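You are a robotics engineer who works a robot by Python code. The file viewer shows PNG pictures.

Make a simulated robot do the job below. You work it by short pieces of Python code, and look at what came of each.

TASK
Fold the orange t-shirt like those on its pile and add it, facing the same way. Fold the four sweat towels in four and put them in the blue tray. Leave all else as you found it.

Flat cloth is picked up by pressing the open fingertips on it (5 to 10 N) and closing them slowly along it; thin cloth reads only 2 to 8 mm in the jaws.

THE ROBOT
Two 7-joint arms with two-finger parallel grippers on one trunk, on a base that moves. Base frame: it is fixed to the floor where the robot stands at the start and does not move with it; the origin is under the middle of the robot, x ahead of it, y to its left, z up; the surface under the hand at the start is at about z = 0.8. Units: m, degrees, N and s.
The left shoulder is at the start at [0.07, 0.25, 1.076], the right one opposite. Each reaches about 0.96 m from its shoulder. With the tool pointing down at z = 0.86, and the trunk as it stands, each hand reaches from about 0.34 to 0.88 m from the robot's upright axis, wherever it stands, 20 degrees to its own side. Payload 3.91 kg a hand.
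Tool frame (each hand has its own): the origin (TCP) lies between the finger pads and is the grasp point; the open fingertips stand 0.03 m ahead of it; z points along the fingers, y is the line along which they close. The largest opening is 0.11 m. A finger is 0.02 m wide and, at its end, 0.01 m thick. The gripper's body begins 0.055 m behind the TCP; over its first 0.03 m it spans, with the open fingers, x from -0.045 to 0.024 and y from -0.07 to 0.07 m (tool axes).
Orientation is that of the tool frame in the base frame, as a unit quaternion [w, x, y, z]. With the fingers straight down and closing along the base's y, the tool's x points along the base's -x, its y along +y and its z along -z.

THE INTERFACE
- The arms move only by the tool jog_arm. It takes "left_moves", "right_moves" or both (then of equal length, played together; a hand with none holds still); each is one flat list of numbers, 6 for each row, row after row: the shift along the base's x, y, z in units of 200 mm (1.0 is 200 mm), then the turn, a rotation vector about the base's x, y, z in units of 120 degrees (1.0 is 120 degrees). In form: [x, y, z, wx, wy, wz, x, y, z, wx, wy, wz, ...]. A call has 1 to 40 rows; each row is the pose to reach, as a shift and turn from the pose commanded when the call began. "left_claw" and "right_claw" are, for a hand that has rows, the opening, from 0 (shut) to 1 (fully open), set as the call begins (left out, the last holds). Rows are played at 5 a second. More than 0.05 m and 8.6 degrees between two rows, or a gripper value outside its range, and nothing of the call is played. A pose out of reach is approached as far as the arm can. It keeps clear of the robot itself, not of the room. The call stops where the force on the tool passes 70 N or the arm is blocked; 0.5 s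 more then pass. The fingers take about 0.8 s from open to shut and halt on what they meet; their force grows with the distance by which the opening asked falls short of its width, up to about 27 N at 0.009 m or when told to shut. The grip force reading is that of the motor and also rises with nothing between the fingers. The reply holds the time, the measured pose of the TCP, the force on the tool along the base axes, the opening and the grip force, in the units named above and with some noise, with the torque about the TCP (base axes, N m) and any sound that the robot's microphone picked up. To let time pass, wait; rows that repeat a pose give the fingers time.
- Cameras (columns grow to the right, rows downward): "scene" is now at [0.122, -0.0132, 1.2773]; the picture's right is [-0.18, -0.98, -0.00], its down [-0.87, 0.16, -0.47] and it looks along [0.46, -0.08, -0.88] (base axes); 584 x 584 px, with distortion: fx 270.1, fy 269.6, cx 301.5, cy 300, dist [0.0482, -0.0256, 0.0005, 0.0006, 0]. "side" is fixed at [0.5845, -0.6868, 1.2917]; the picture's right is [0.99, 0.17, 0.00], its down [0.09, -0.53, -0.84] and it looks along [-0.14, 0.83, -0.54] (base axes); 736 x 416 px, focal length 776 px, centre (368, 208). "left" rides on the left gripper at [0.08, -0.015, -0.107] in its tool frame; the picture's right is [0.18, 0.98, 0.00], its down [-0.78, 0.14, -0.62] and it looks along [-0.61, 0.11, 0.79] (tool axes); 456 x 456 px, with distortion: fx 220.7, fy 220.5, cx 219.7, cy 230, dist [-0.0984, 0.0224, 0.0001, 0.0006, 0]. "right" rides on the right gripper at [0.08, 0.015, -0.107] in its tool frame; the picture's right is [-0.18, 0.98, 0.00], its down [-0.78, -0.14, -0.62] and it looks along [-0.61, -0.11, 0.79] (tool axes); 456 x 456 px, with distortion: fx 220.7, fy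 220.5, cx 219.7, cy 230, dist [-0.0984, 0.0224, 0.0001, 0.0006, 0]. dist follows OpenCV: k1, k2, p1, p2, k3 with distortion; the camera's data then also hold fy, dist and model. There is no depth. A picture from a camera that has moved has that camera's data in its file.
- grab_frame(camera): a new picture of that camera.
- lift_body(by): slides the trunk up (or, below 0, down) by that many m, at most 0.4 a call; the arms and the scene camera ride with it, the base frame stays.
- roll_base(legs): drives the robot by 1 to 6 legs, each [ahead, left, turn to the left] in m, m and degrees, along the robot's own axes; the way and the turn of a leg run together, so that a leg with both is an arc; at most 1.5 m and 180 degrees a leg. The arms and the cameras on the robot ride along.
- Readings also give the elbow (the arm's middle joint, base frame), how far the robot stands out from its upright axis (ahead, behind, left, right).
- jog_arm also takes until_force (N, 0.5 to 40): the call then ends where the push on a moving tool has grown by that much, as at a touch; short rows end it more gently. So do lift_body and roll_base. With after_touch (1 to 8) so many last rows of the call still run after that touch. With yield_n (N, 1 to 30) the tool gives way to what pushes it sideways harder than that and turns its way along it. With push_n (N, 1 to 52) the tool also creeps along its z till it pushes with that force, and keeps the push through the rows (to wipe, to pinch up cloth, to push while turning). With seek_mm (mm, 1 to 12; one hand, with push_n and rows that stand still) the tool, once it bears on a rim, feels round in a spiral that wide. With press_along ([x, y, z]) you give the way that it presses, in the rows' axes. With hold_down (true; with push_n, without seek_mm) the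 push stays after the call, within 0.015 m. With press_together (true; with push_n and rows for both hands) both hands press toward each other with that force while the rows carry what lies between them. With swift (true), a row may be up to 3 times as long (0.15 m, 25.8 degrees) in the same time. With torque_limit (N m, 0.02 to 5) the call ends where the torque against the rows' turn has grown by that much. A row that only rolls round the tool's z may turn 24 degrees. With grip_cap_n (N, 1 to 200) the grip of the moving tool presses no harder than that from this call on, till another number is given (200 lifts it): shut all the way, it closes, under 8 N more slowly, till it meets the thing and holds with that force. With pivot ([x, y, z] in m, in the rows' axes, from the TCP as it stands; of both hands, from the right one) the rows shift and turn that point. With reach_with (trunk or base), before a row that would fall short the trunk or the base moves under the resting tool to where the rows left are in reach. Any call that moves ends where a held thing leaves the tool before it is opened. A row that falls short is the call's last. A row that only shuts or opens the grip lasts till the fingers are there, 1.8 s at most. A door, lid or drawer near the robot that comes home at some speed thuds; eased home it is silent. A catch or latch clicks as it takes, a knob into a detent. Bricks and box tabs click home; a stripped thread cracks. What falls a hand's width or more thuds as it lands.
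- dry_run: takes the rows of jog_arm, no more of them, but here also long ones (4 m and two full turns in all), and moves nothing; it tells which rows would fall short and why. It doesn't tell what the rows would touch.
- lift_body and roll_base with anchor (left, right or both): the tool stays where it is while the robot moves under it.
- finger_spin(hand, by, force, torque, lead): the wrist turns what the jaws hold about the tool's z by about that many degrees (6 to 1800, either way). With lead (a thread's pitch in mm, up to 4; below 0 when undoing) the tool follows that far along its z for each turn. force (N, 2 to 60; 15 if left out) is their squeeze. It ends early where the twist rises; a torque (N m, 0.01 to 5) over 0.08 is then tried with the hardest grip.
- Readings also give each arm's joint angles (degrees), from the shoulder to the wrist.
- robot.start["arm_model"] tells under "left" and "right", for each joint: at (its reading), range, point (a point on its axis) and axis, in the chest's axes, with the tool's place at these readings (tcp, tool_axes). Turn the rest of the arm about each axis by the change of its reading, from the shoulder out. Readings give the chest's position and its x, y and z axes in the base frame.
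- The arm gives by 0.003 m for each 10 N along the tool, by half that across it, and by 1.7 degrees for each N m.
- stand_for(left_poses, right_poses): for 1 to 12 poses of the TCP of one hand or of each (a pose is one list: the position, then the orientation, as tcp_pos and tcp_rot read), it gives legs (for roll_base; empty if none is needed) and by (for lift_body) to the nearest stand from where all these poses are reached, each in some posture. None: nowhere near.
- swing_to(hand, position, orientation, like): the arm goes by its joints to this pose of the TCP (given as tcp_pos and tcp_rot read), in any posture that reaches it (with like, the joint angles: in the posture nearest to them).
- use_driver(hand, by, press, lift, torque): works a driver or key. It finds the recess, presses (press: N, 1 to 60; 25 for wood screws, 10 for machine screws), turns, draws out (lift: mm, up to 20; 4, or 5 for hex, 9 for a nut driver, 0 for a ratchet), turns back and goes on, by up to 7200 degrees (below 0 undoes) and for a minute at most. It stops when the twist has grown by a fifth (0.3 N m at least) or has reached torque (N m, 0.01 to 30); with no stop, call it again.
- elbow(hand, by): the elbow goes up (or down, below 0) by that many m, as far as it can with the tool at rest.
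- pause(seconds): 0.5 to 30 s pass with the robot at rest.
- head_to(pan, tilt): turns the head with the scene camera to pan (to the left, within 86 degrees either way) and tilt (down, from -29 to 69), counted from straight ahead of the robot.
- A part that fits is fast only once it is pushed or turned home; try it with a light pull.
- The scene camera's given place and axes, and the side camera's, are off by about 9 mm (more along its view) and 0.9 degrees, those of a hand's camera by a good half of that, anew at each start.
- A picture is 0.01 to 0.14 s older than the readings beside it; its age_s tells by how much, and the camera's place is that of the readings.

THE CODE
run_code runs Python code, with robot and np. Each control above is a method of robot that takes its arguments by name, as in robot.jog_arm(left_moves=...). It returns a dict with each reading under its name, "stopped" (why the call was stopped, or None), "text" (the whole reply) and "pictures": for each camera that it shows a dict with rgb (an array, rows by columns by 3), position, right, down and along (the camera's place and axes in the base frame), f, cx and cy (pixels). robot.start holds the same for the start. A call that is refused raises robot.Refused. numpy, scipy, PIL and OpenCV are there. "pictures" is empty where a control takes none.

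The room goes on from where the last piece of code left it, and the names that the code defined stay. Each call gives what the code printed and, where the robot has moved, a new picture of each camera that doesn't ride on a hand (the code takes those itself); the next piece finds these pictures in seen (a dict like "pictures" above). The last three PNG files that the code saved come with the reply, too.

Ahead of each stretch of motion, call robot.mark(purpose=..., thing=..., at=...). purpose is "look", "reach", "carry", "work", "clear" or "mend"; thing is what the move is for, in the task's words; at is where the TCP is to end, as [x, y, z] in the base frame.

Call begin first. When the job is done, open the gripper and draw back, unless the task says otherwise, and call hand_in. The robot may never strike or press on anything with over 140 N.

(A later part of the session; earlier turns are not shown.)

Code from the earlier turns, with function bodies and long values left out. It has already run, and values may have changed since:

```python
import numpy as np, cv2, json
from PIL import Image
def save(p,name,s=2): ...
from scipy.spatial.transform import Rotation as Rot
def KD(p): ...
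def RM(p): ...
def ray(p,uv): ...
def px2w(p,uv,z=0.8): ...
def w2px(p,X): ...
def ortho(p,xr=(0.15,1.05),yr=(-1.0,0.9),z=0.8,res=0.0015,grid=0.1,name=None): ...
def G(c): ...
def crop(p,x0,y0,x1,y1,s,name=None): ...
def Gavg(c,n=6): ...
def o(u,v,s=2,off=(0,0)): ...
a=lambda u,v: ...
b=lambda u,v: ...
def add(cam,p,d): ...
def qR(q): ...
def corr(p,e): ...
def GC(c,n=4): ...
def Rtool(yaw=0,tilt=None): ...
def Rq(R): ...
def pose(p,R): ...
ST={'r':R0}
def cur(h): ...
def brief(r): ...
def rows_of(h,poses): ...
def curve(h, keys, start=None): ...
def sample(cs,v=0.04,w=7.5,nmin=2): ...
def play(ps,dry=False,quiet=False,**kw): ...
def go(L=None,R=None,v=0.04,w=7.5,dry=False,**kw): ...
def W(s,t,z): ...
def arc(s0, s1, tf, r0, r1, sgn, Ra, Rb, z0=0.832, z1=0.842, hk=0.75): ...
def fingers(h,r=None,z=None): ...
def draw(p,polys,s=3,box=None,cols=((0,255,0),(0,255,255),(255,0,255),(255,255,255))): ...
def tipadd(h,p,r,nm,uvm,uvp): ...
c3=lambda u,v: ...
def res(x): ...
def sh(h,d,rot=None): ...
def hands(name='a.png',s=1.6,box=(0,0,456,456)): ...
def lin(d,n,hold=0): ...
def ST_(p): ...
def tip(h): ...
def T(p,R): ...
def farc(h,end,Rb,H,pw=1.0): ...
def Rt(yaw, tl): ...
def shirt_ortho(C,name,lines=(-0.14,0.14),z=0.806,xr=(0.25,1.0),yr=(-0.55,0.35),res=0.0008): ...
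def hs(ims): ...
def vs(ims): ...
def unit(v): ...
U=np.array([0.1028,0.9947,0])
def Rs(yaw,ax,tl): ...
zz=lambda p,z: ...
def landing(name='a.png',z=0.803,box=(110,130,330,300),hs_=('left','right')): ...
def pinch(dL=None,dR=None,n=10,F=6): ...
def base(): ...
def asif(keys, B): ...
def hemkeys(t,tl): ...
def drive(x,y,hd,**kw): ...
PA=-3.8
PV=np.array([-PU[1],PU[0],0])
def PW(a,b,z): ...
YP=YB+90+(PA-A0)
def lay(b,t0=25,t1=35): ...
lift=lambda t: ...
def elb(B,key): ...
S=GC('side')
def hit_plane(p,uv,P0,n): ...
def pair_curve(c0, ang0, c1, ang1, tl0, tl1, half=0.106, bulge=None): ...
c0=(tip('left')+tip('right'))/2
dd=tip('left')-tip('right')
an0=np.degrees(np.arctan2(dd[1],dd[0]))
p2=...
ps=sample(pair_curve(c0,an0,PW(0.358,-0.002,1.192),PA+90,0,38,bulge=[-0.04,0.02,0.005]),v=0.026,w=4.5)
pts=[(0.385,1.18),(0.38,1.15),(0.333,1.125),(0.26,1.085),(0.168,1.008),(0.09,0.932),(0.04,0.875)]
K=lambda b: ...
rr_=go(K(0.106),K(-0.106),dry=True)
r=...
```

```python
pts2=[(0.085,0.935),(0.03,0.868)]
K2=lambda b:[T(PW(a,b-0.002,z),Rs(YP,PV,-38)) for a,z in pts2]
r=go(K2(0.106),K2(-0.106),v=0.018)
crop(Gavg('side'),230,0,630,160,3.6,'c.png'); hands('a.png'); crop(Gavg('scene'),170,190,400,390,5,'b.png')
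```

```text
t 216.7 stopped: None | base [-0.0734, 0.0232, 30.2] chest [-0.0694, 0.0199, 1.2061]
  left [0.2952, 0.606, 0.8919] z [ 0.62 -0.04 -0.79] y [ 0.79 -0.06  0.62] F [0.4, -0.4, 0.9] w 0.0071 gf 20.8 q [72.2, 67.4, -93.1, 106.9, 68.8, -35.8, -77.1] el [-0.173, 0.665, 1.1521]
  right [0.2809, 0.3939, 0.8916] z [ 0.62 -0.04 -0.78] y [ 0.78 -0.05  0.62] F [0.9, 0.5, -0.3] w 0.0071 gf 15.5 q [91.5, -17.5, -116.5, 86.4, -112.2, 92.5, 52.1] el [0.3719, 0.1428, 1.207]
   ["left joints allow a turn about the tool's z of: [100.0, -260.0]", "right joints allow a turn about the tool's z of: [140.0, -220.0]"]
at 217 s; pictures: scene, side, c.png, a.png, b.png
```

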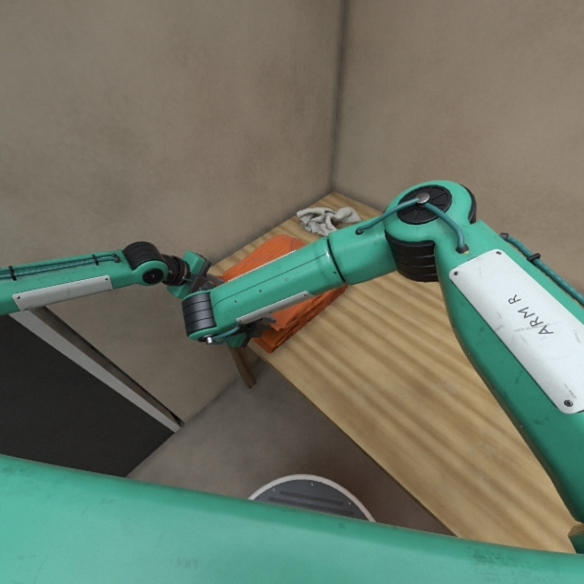

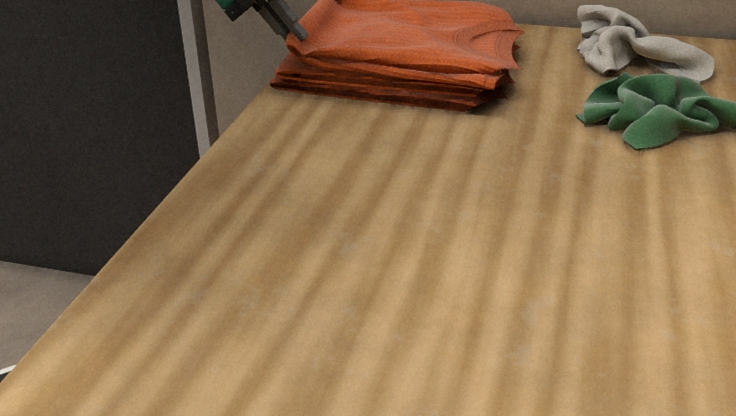

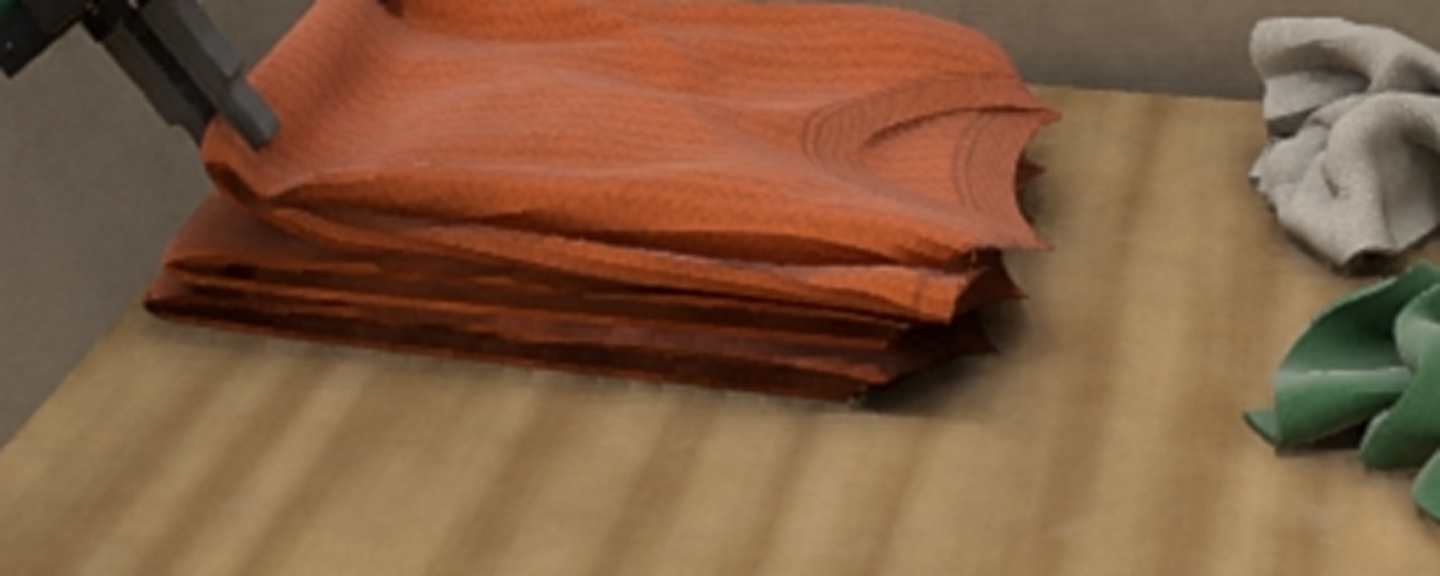

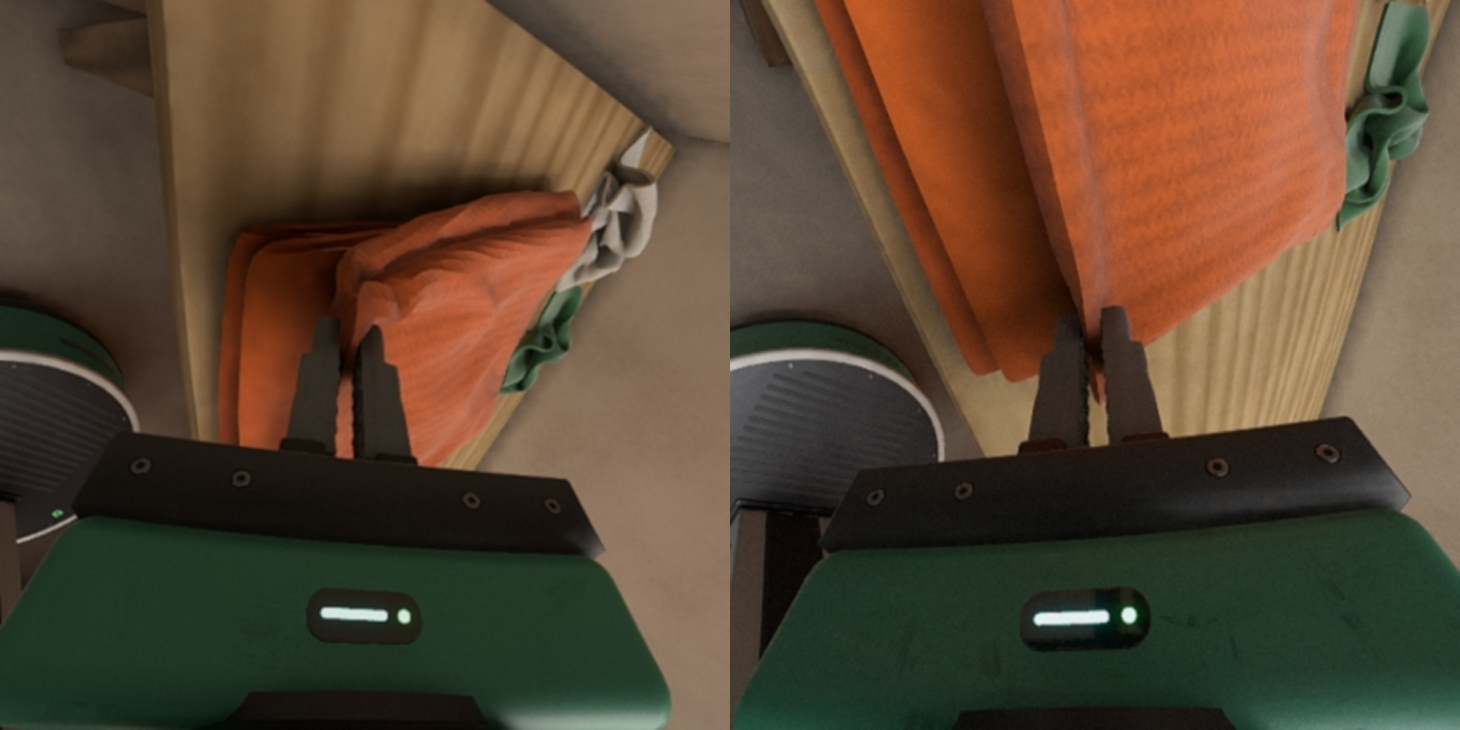

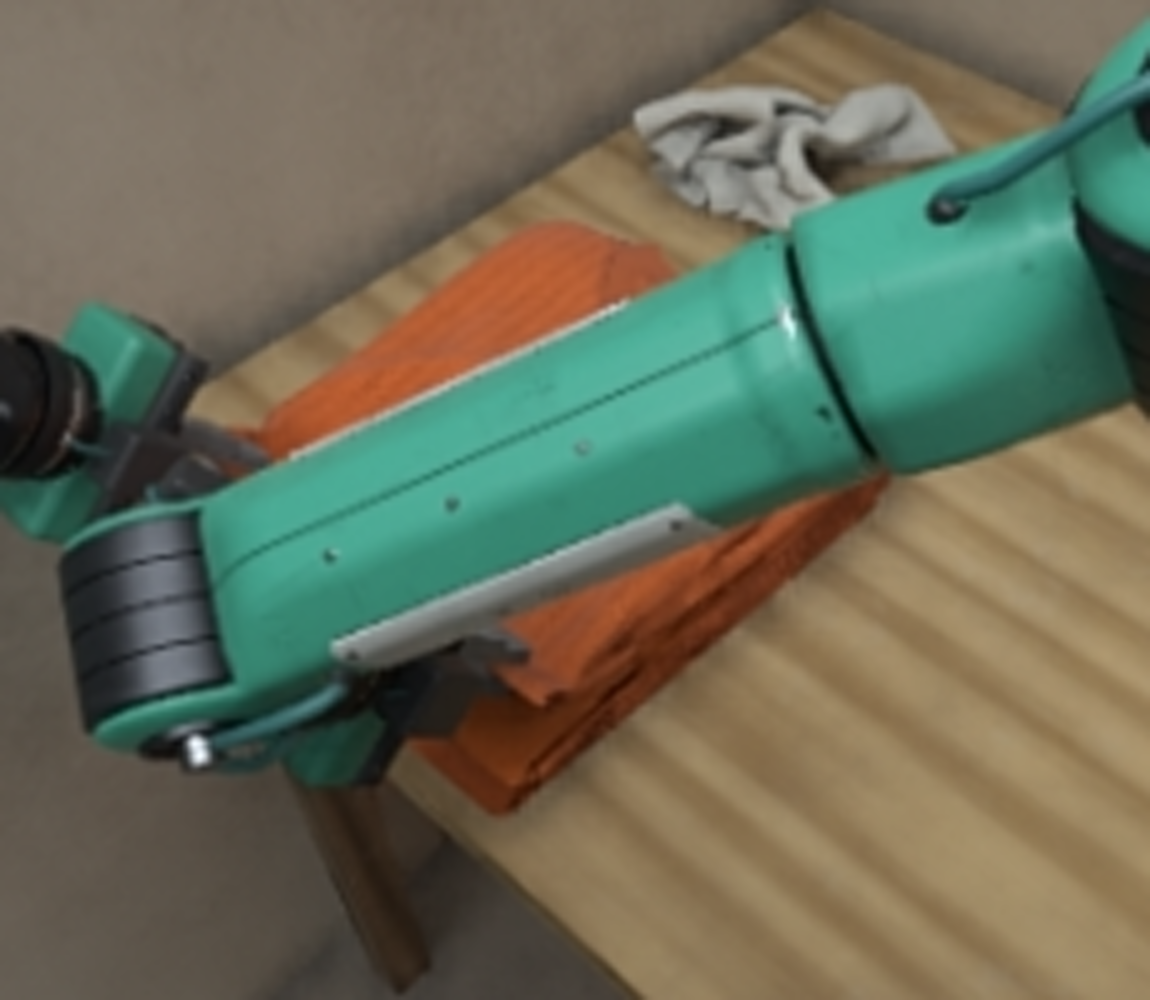

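```python
K3=lambda b:[T(PW(0.015,b-0.002,0.85),Rs(YP,PV,-50))]
K4=lambda b:[T(PW(0.012,b-0.002,0.85),Rs(YP,PV,-50)),T(PW(-0.025,b-0.002,0.858),Rs(YP,PV,-48)),T(PW(-0.045,b-0.015,0.90),Rs(YP,PV,-35)),T(PW(-0.04,b-0.05,0.96),Rs(YP,PV,-20))]
rr_=go(K3(0.106)+K4(0.106),K3(-0.106)+K4(-0.106),dry=True)
if 'every row is in reach' in rr_['text']:
    go(K3(0.106),K3(-0.106),v=0.01,w=4,quiet=True)
    robot.mark(purpose='clear',thing='orange t-shirt on its pile',at=list(K4(0.106)[-1][0]))
    ps=sample({'left':curve('left',K4(0.106)),'right':curve('right',K4(-0.106))},v=0.018,w=5)
    for h in ps: ps[h]=[cur(h)]+ps[h]
    r=play(ps,left_claw=0.22,right_claw=0.22)
    crop(Gavg('side'),230,0,630,160,3.6,'c.png'); hands('a.png')
```

```text
DRY 9 every row is in reach
t 222.5 stopped: None | base [-0.0734, 0.0232, 30.2] chest [-0.0693, 0.02, 1.2075]
  left [0.2303, 0.5616, 0.9876] z [ 0.34 -0.02 -0.94] y [ 0.94 -0.06  0.34] F [0.1, 0.4, 0.3] w 0.0244 gf 0.0 q [83.1, 71.0, -88.7, 120.0, 79.3, -67.4, -72.9] el [-0.1908, 0.666, 1.1899]
  right [0.2171, 0.3505, 0.988] z [ 0.34 -0.03 -0.94] y [ 0.94 -0.06  0.34] F [0.6, 0.2, -0.2] w 0.0244 gf 0.2 q [92.2, -8.5, -97.6, 101.2, -101.4, 98.0, 53.1] el [0.416, 0.0999, 1.2189]
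   ["left joints allow a turn about the tool's z of: [100.0, -240.0]", "right joints allow a turn about the tool's z of: [120.0, -220.0]"]
at 223 s; pictures: scene, side, c.png, a.png
```

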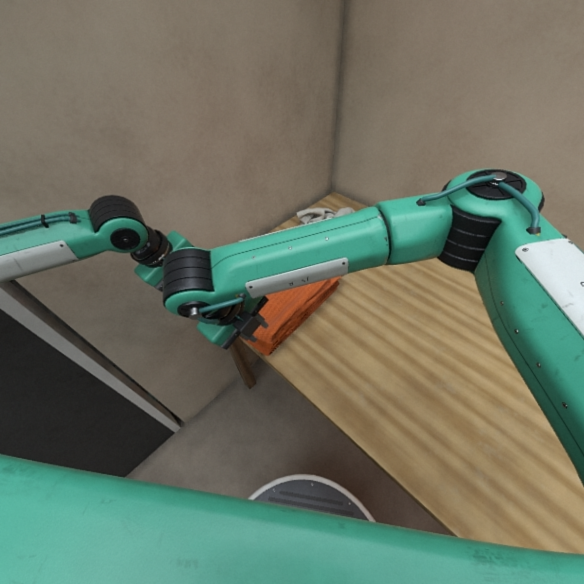

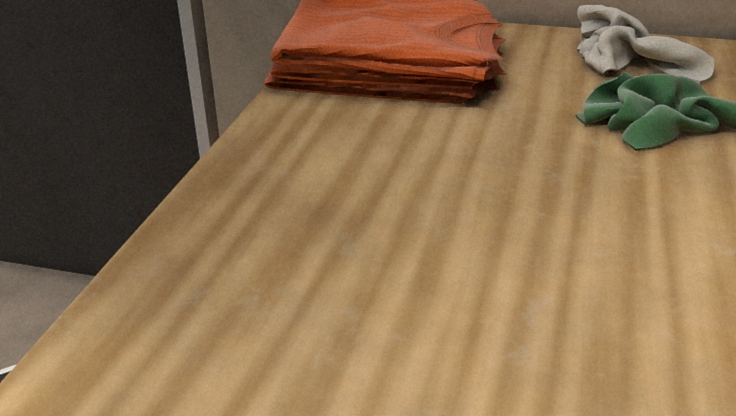

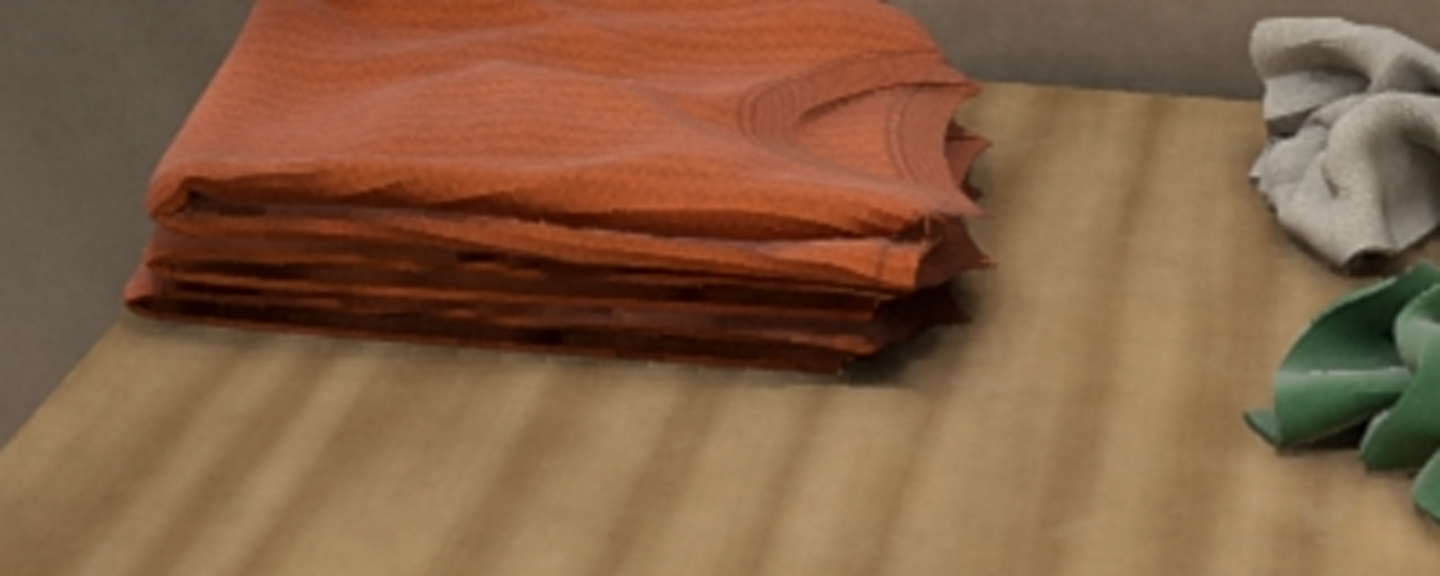

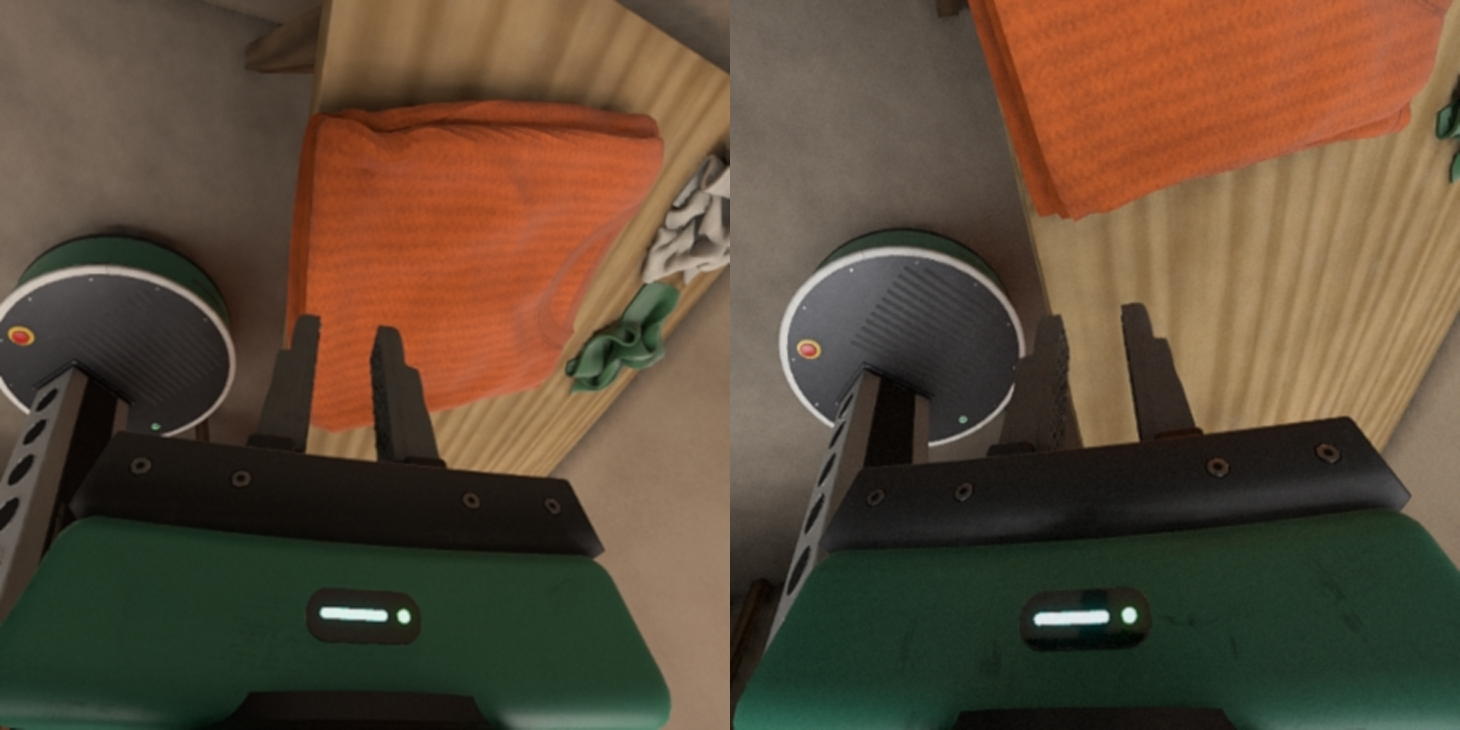

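```python
def rel(x,y,z,yaw,B=None):
    b,hd=base() if B is None else (np.array([B[0],B[1],0]),B[2])
    return (b+Rot.from_euler('z',hd,degrees=True).apply([x,y,z]),Rt(hd+yaw,0))
robot.mark(purpose='clear',thing='orange t-shirt on its pile',at=list(rel(0.40,0.30,1.08,-90)[0]))
r=go([rel(0.40,0.30,1.08,-90)],[rel(0.42,-0.27,1.08,-90)],v=0.045,left_claw=0.35,right_claw=0.35)
C=GC('scene',8);S=GC('side',6)
Image.fromarray(hs([ortho(p,xr=(0.2,0.7),yr=(0.25,0.75),z=0.85,res=0.0008,grid=0.05) for p in (C,S)])).save('a.png')
crop(C,170,190,400,390,5,'b.png')
```

```text
t 226.1 stopped: None | base [-0.0734, 0.0232, 30.2] chest [-0.0693, 0.0191, 1.2084]
  left [0.1213, 0.4843, 1.0792] z [-0.  0. -1.] y [ 0.87  0.5  -0.  ] F [0.4, 0.5, -0.4] w 0.0382 gf 0.1 q [93.3, 72.1, -81.9, 134.1, 98.7, -97.5, -27.2] el [-0.1992, 0.6651, 1.2189]
  right [0.4253, 0.0016, 1.0796] z [ 0. -0. -1.] y [0.86 0.5  0.  ] F [0.6, 0.3, -0.4] w 0.0382 gf 0.1 q [97.1, 63.0, -86.6, 131.2, -81.3, 95.1, -21.6] el [0.4589, -0.366, 1.2342]
   ["left joints allow a turn about the tool's z of: [140.0, -200.0]", "right joints allow a turn about the tool's z of: [190.0, -150.0]"]
at 226 s; pictures: scene, side, a.png, b.png
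```

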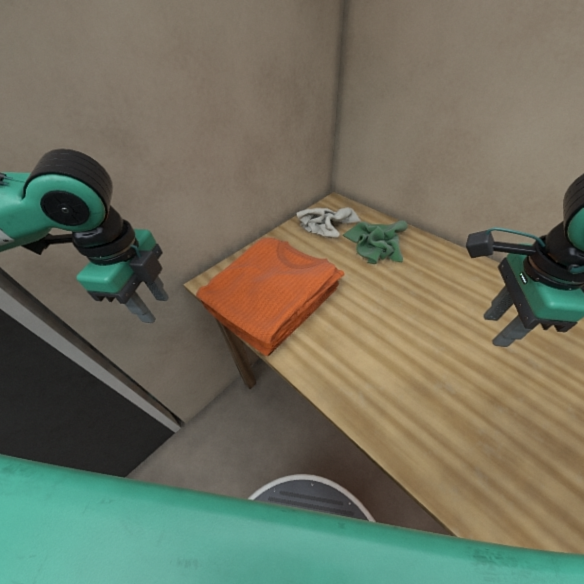

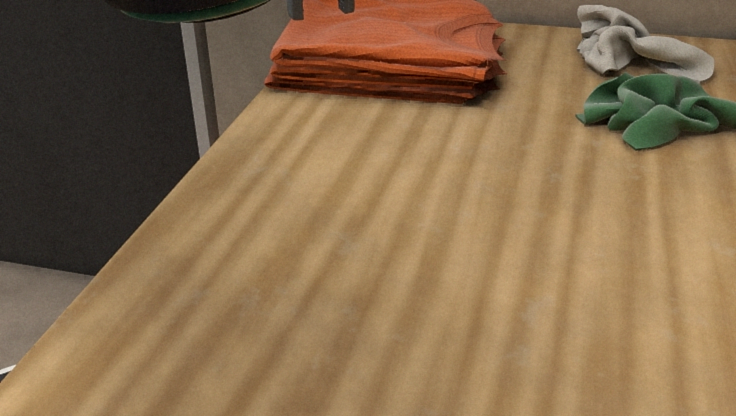

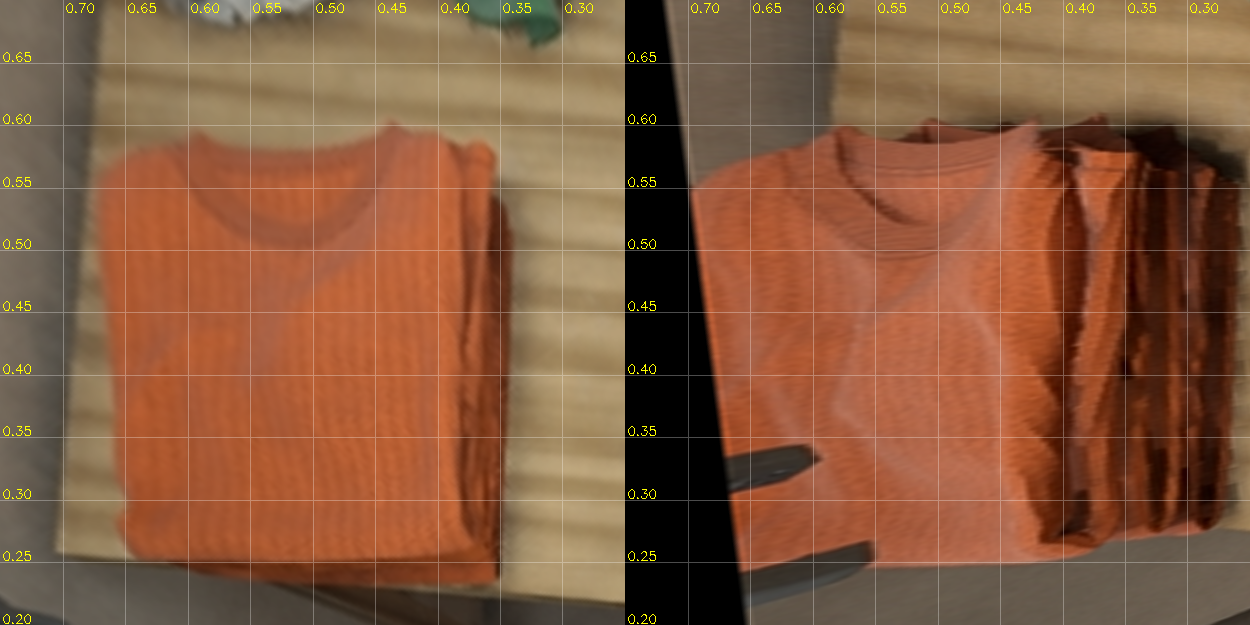

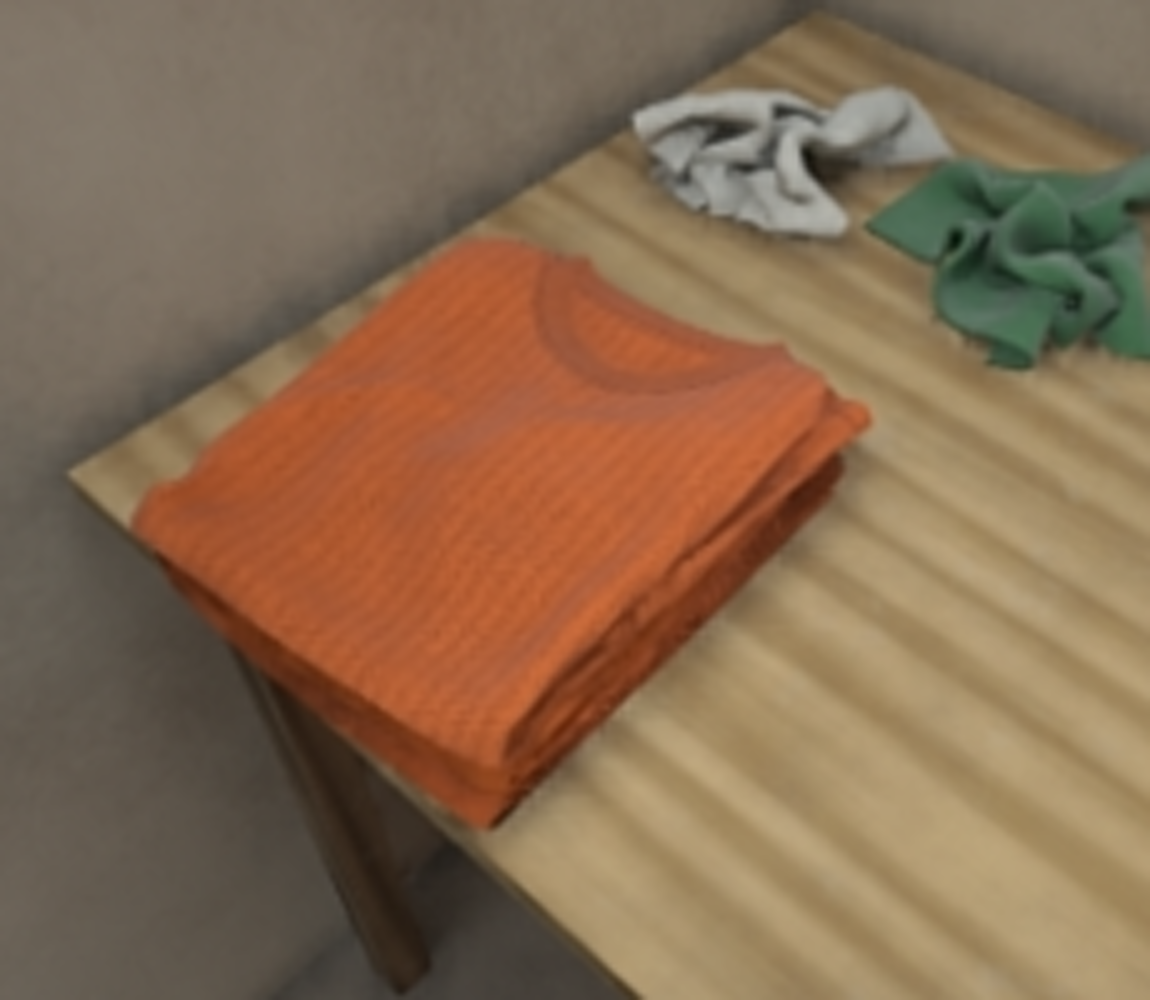

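```python
import inspect
print(brief(ST['r']))
p=G('scene'); save(p['rgb'] if isinstance(p,dict) else p,'scene.png')
```

```text
t 226.1 stopped: None | base [-0.0734, 0.0232, 30.2] chest [-0.0693, 0.0191, 1.2084]
  left [0.1213, 0.4843, 1.0792] z [-0.  0. -1.] y [ 0.87  0.5  -0.  ] F [0.4, 0.5, -0.4] w 0.0382 gf 0.1 q [93.3, 72.1, -81.9, 134.1, 98.7, -97.5, -27.2] el [-0.1992, 0.6651, 1.2189]
  right [0.4253, 0.0016, 1.0796] z [ 0. -0. -1.] y [0.86 0.5  0.  ] F [0.6, 0.3, -0.4] w 0.0382 gf 0.1 q [97.1, 63.0, -86.6, 131.2, -81.3, 95.1, -21.6] el [0.4589, -0.366, 1.2342]
   ["left joints allow a turn about the tool's z of: [140.0, -200.0]", "right joints allow a turn about the tool's z of: [190.0, -150.0]"]
None
at 226 s; pictures: scene.png
```

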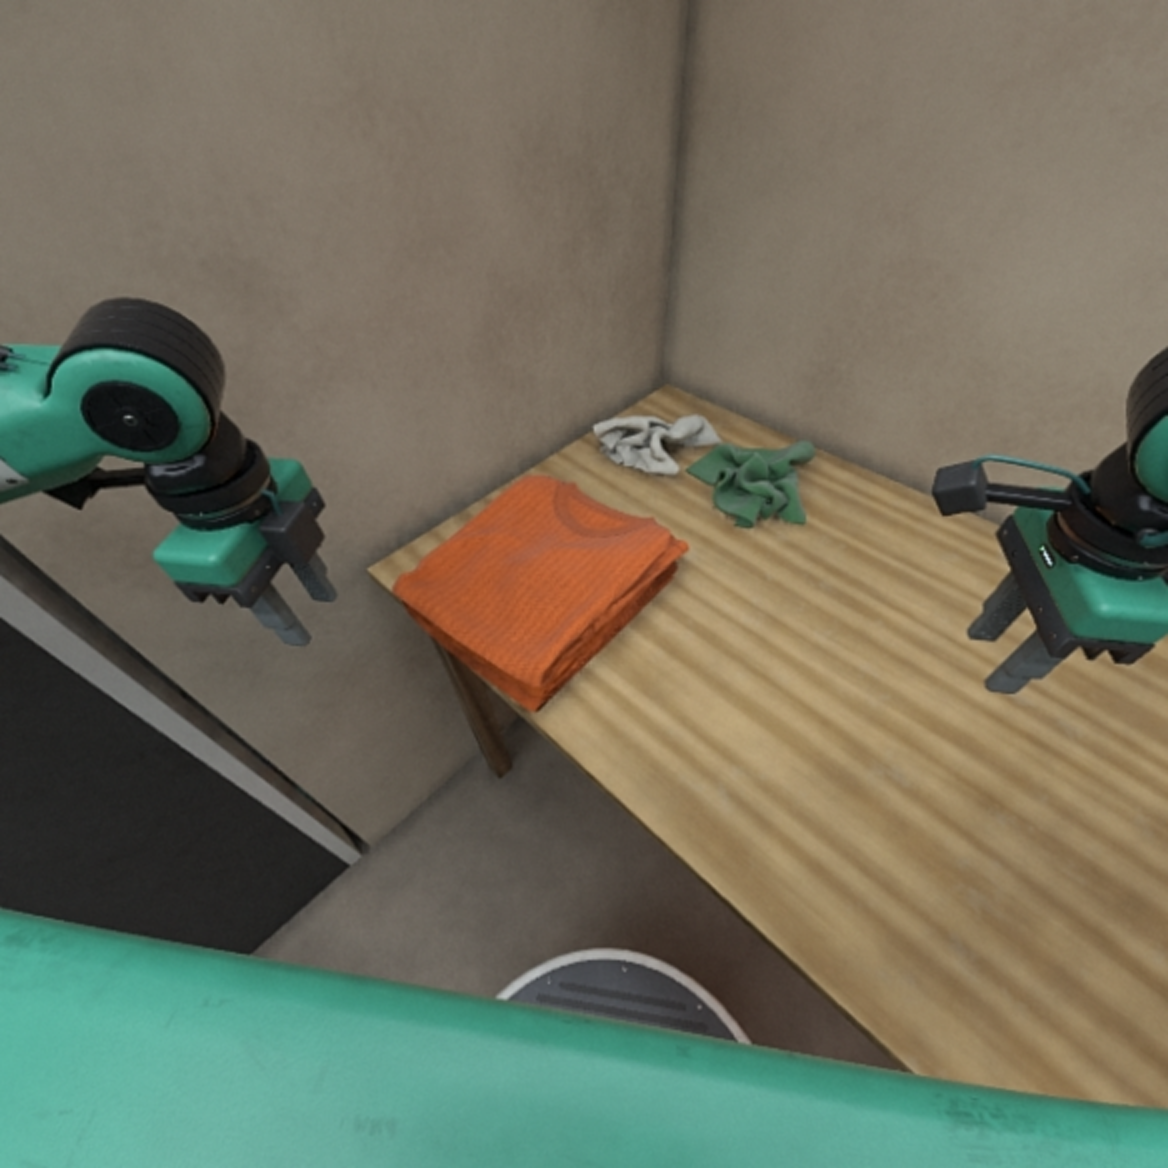

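```python
p=Gavg('scene',8)
a=crop(p,280,190,420,280,8,'a.png')
ps=Gavg('side',6); save(ps['rgb'] if isinstance(ps,dict) else ps,'b.png')
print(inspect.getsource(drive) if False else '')
```

```text
at 226 s; pictures: a.png, b.png
```

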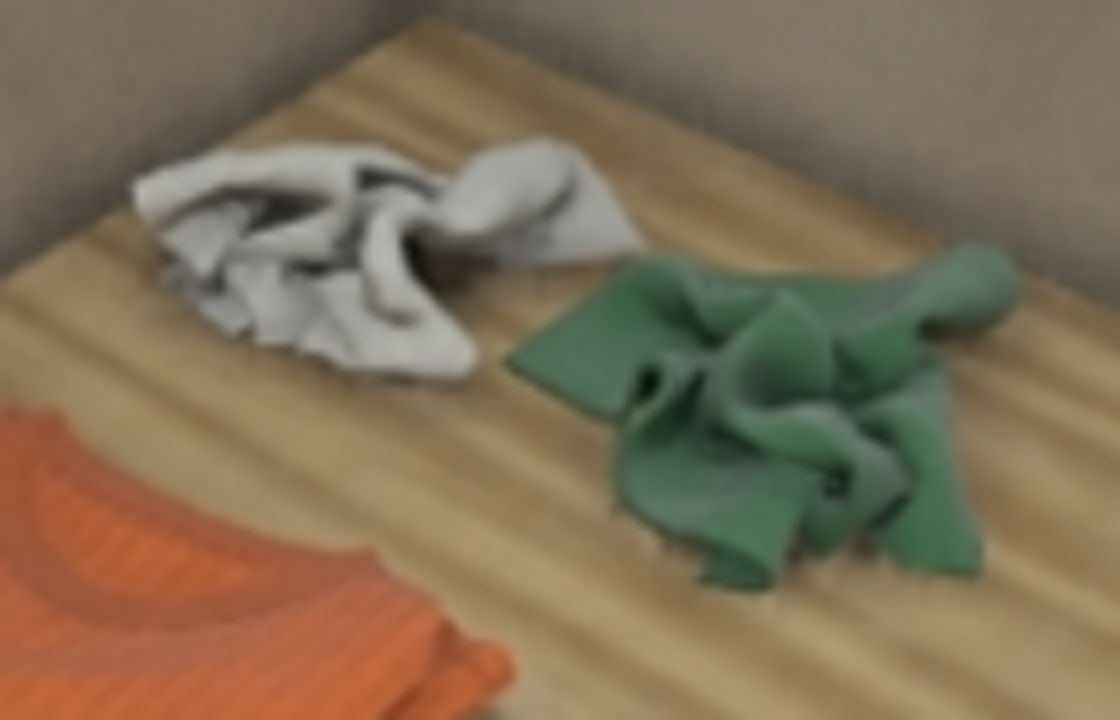

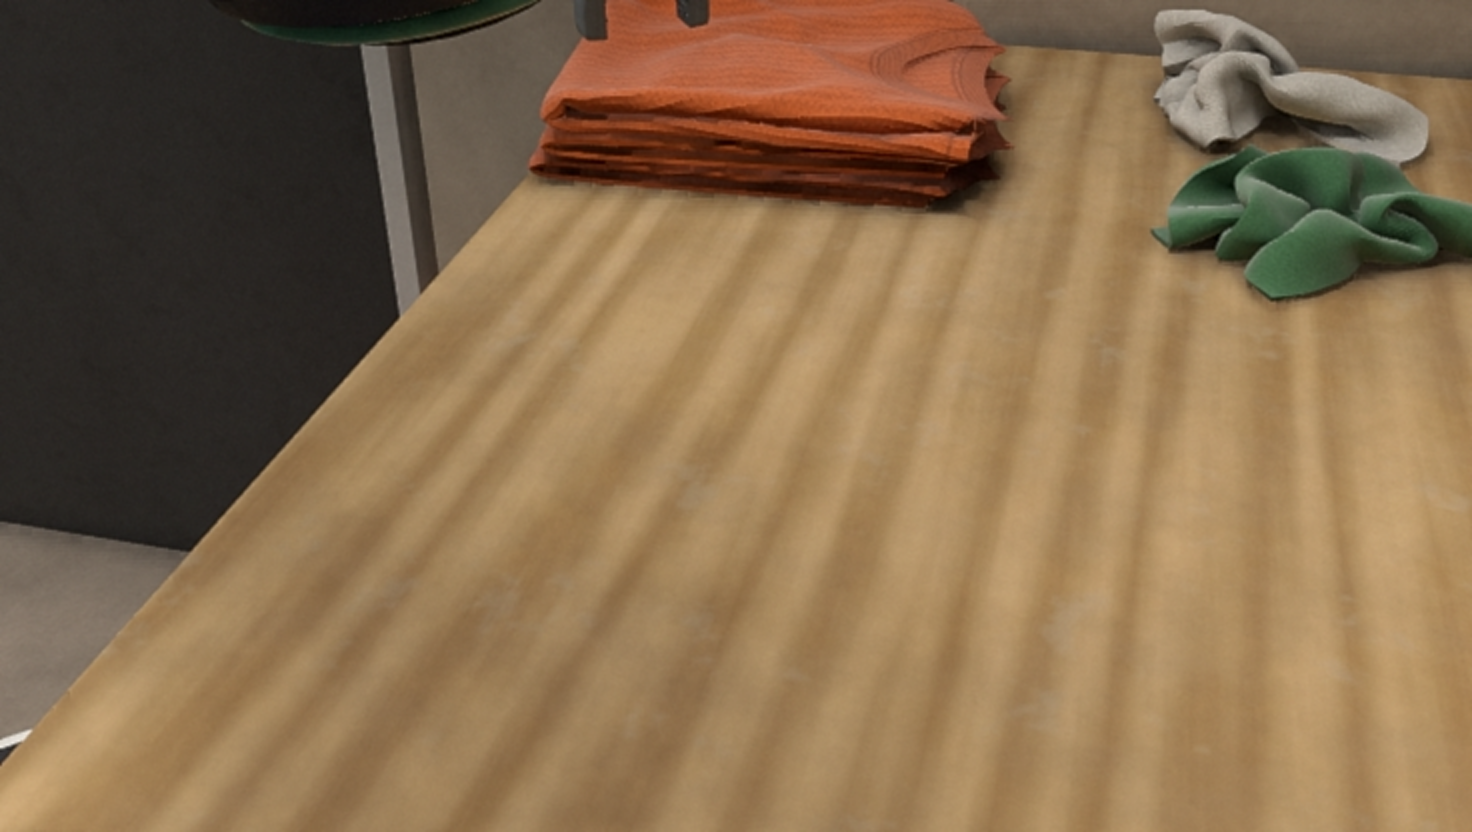

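```python
robot.mark(purpose="look", thing="sweat towels on the side bench", at=[0.0,-0.45,1.08])
r=drive(-0.09,0.03,-55)
r=robot.head_to(pan=-70,tilt=38); ST['r']=r; brief(r)
p=Gavg('scene',6); save(p['rgb'],'a.png')
```

```text
t 230.2 stopped: None | base [-0.0861, 0.0256, -56.2] chest [-0.0858, 0.0234, 1.2085]
  left [0.3921, -0.1328, 1.0792] z [-0.  0. -1.] y [ 0.56 -0.83 -0.  ] F [0.5, -0.2, -0.5] w 0.0382 gf 0.0 q [93.3, 72.1, -81.9, 134.0, 98.7, -97.5, -27.2] el [0.549, 0.1991, 1.219]
  right [-0.067, -0.4711, 1.0802] z [-0. -0. -1.] y [ 0.57 -0.82 -0.  ] F [0.1, -0.2, -0.5] w 0.0382 gf 0.0 q [97.1, 63.0, -86.6, 131.2, -81.2, 95.2, -21.6] el [-0.431, -0.5319, 1.2341]
t 232.1 stopped: None | base [-0.0861, 0.0256, -56.2] chest [-0.086, 0.0233, 1.2085]
  left [0.3921, -0.1326, 1.0793] z [-0.  0. -1.] y [ 0.57 -0.82 -0.  ] F [0.6, -0.1, -0.6] w 0.0382 gf 0.0 q [93.3, 72.1, -81.9, 134.0, 98.7, -97.5, -27.2] el [0.549, 0.2001, 1.2191]
  right [-0.0669, -0.4712, 1.0802] z [-0. -0. -1.] y [ 0.57 -0.82 -0.  ] F [0.0, -0.3, -0.4] w 0.0382 gf 0.0 q [97.1, 63.0, -86.6, 131.2, -81.2, 95.2, -21.6] el [-0.431, -0.5319, 1.2341]
at 232 s; pictures: scene, side, a.png
```

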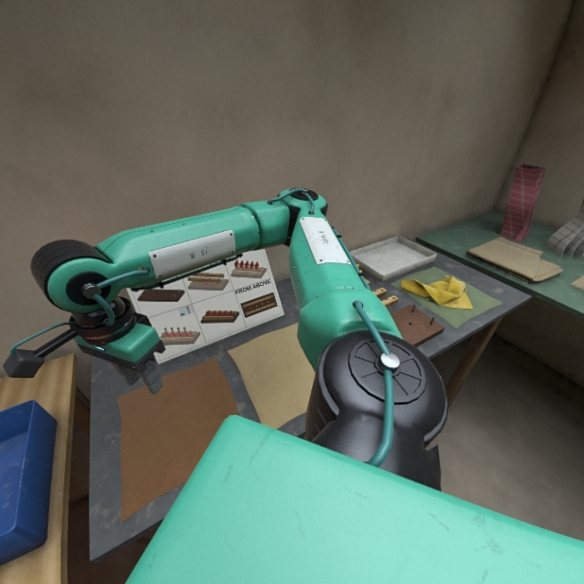

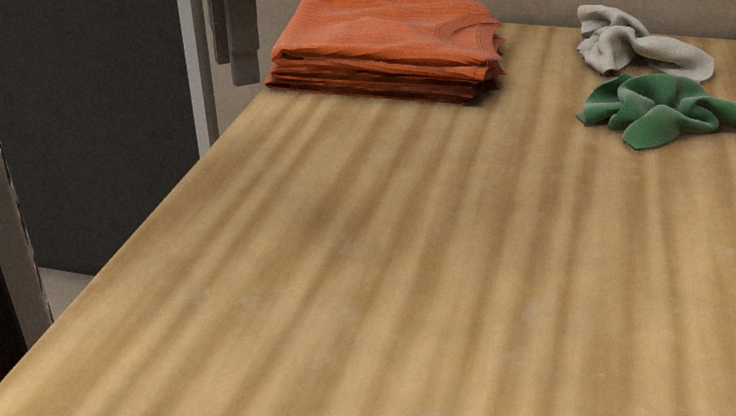

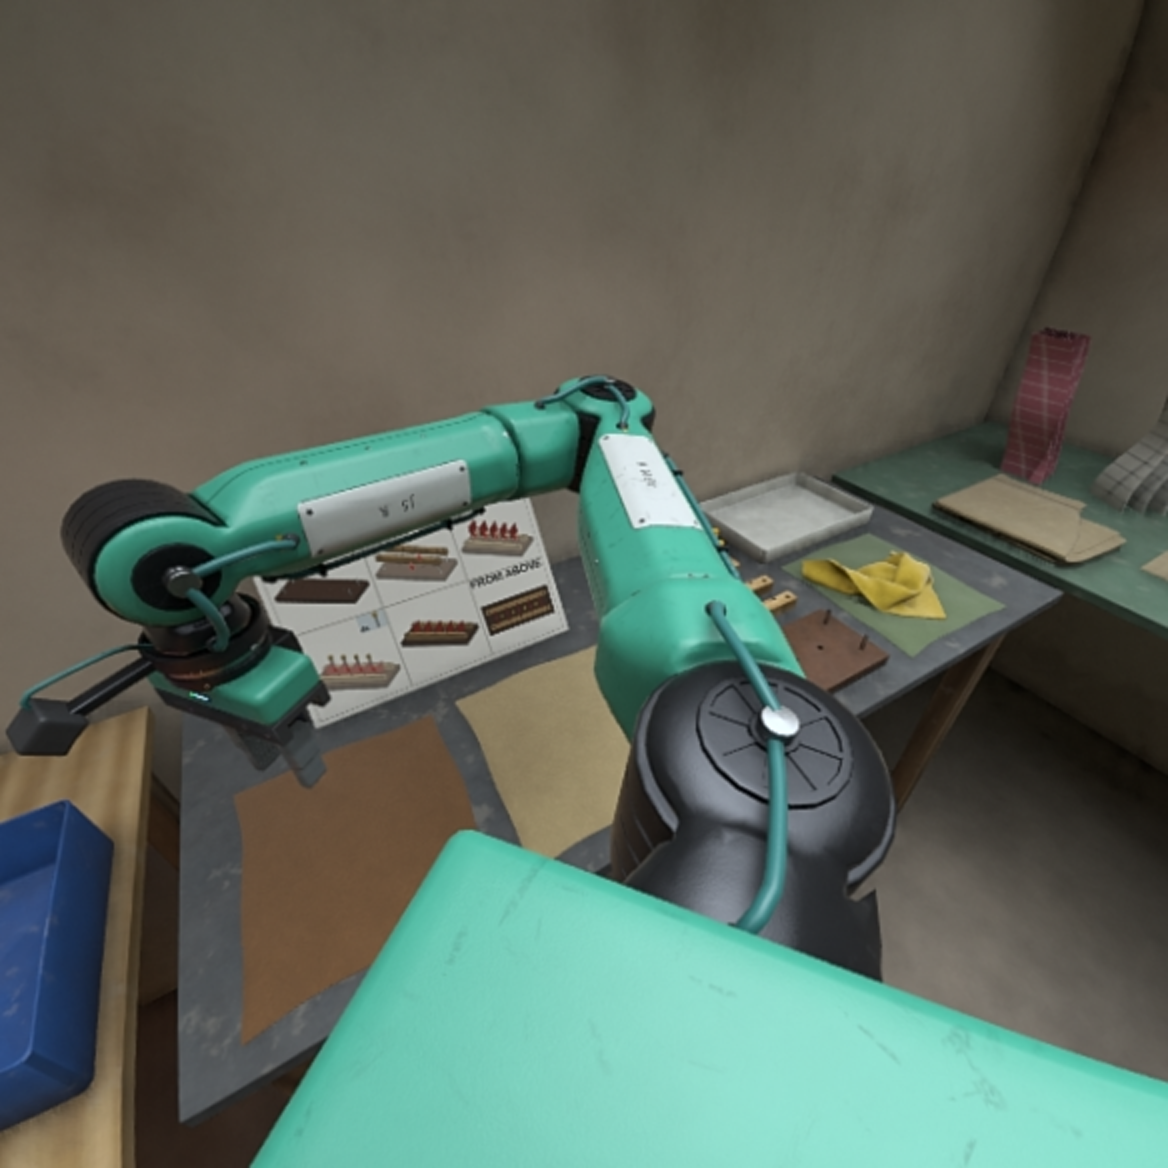

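```python
pB=GC('scene',8)
crop(pB,340,220,584,370,5,'a.png')
crop(pB,90,300,330,540,5,'b.png')
r=robot.head_to(pan=8,tilt=45); ST['r']=r
pT=GC('scene',8); save(pT['rgb'],'c.png')
```

```text
at 234 s; pictures: scene, side, a.png, b.png, c.png
```

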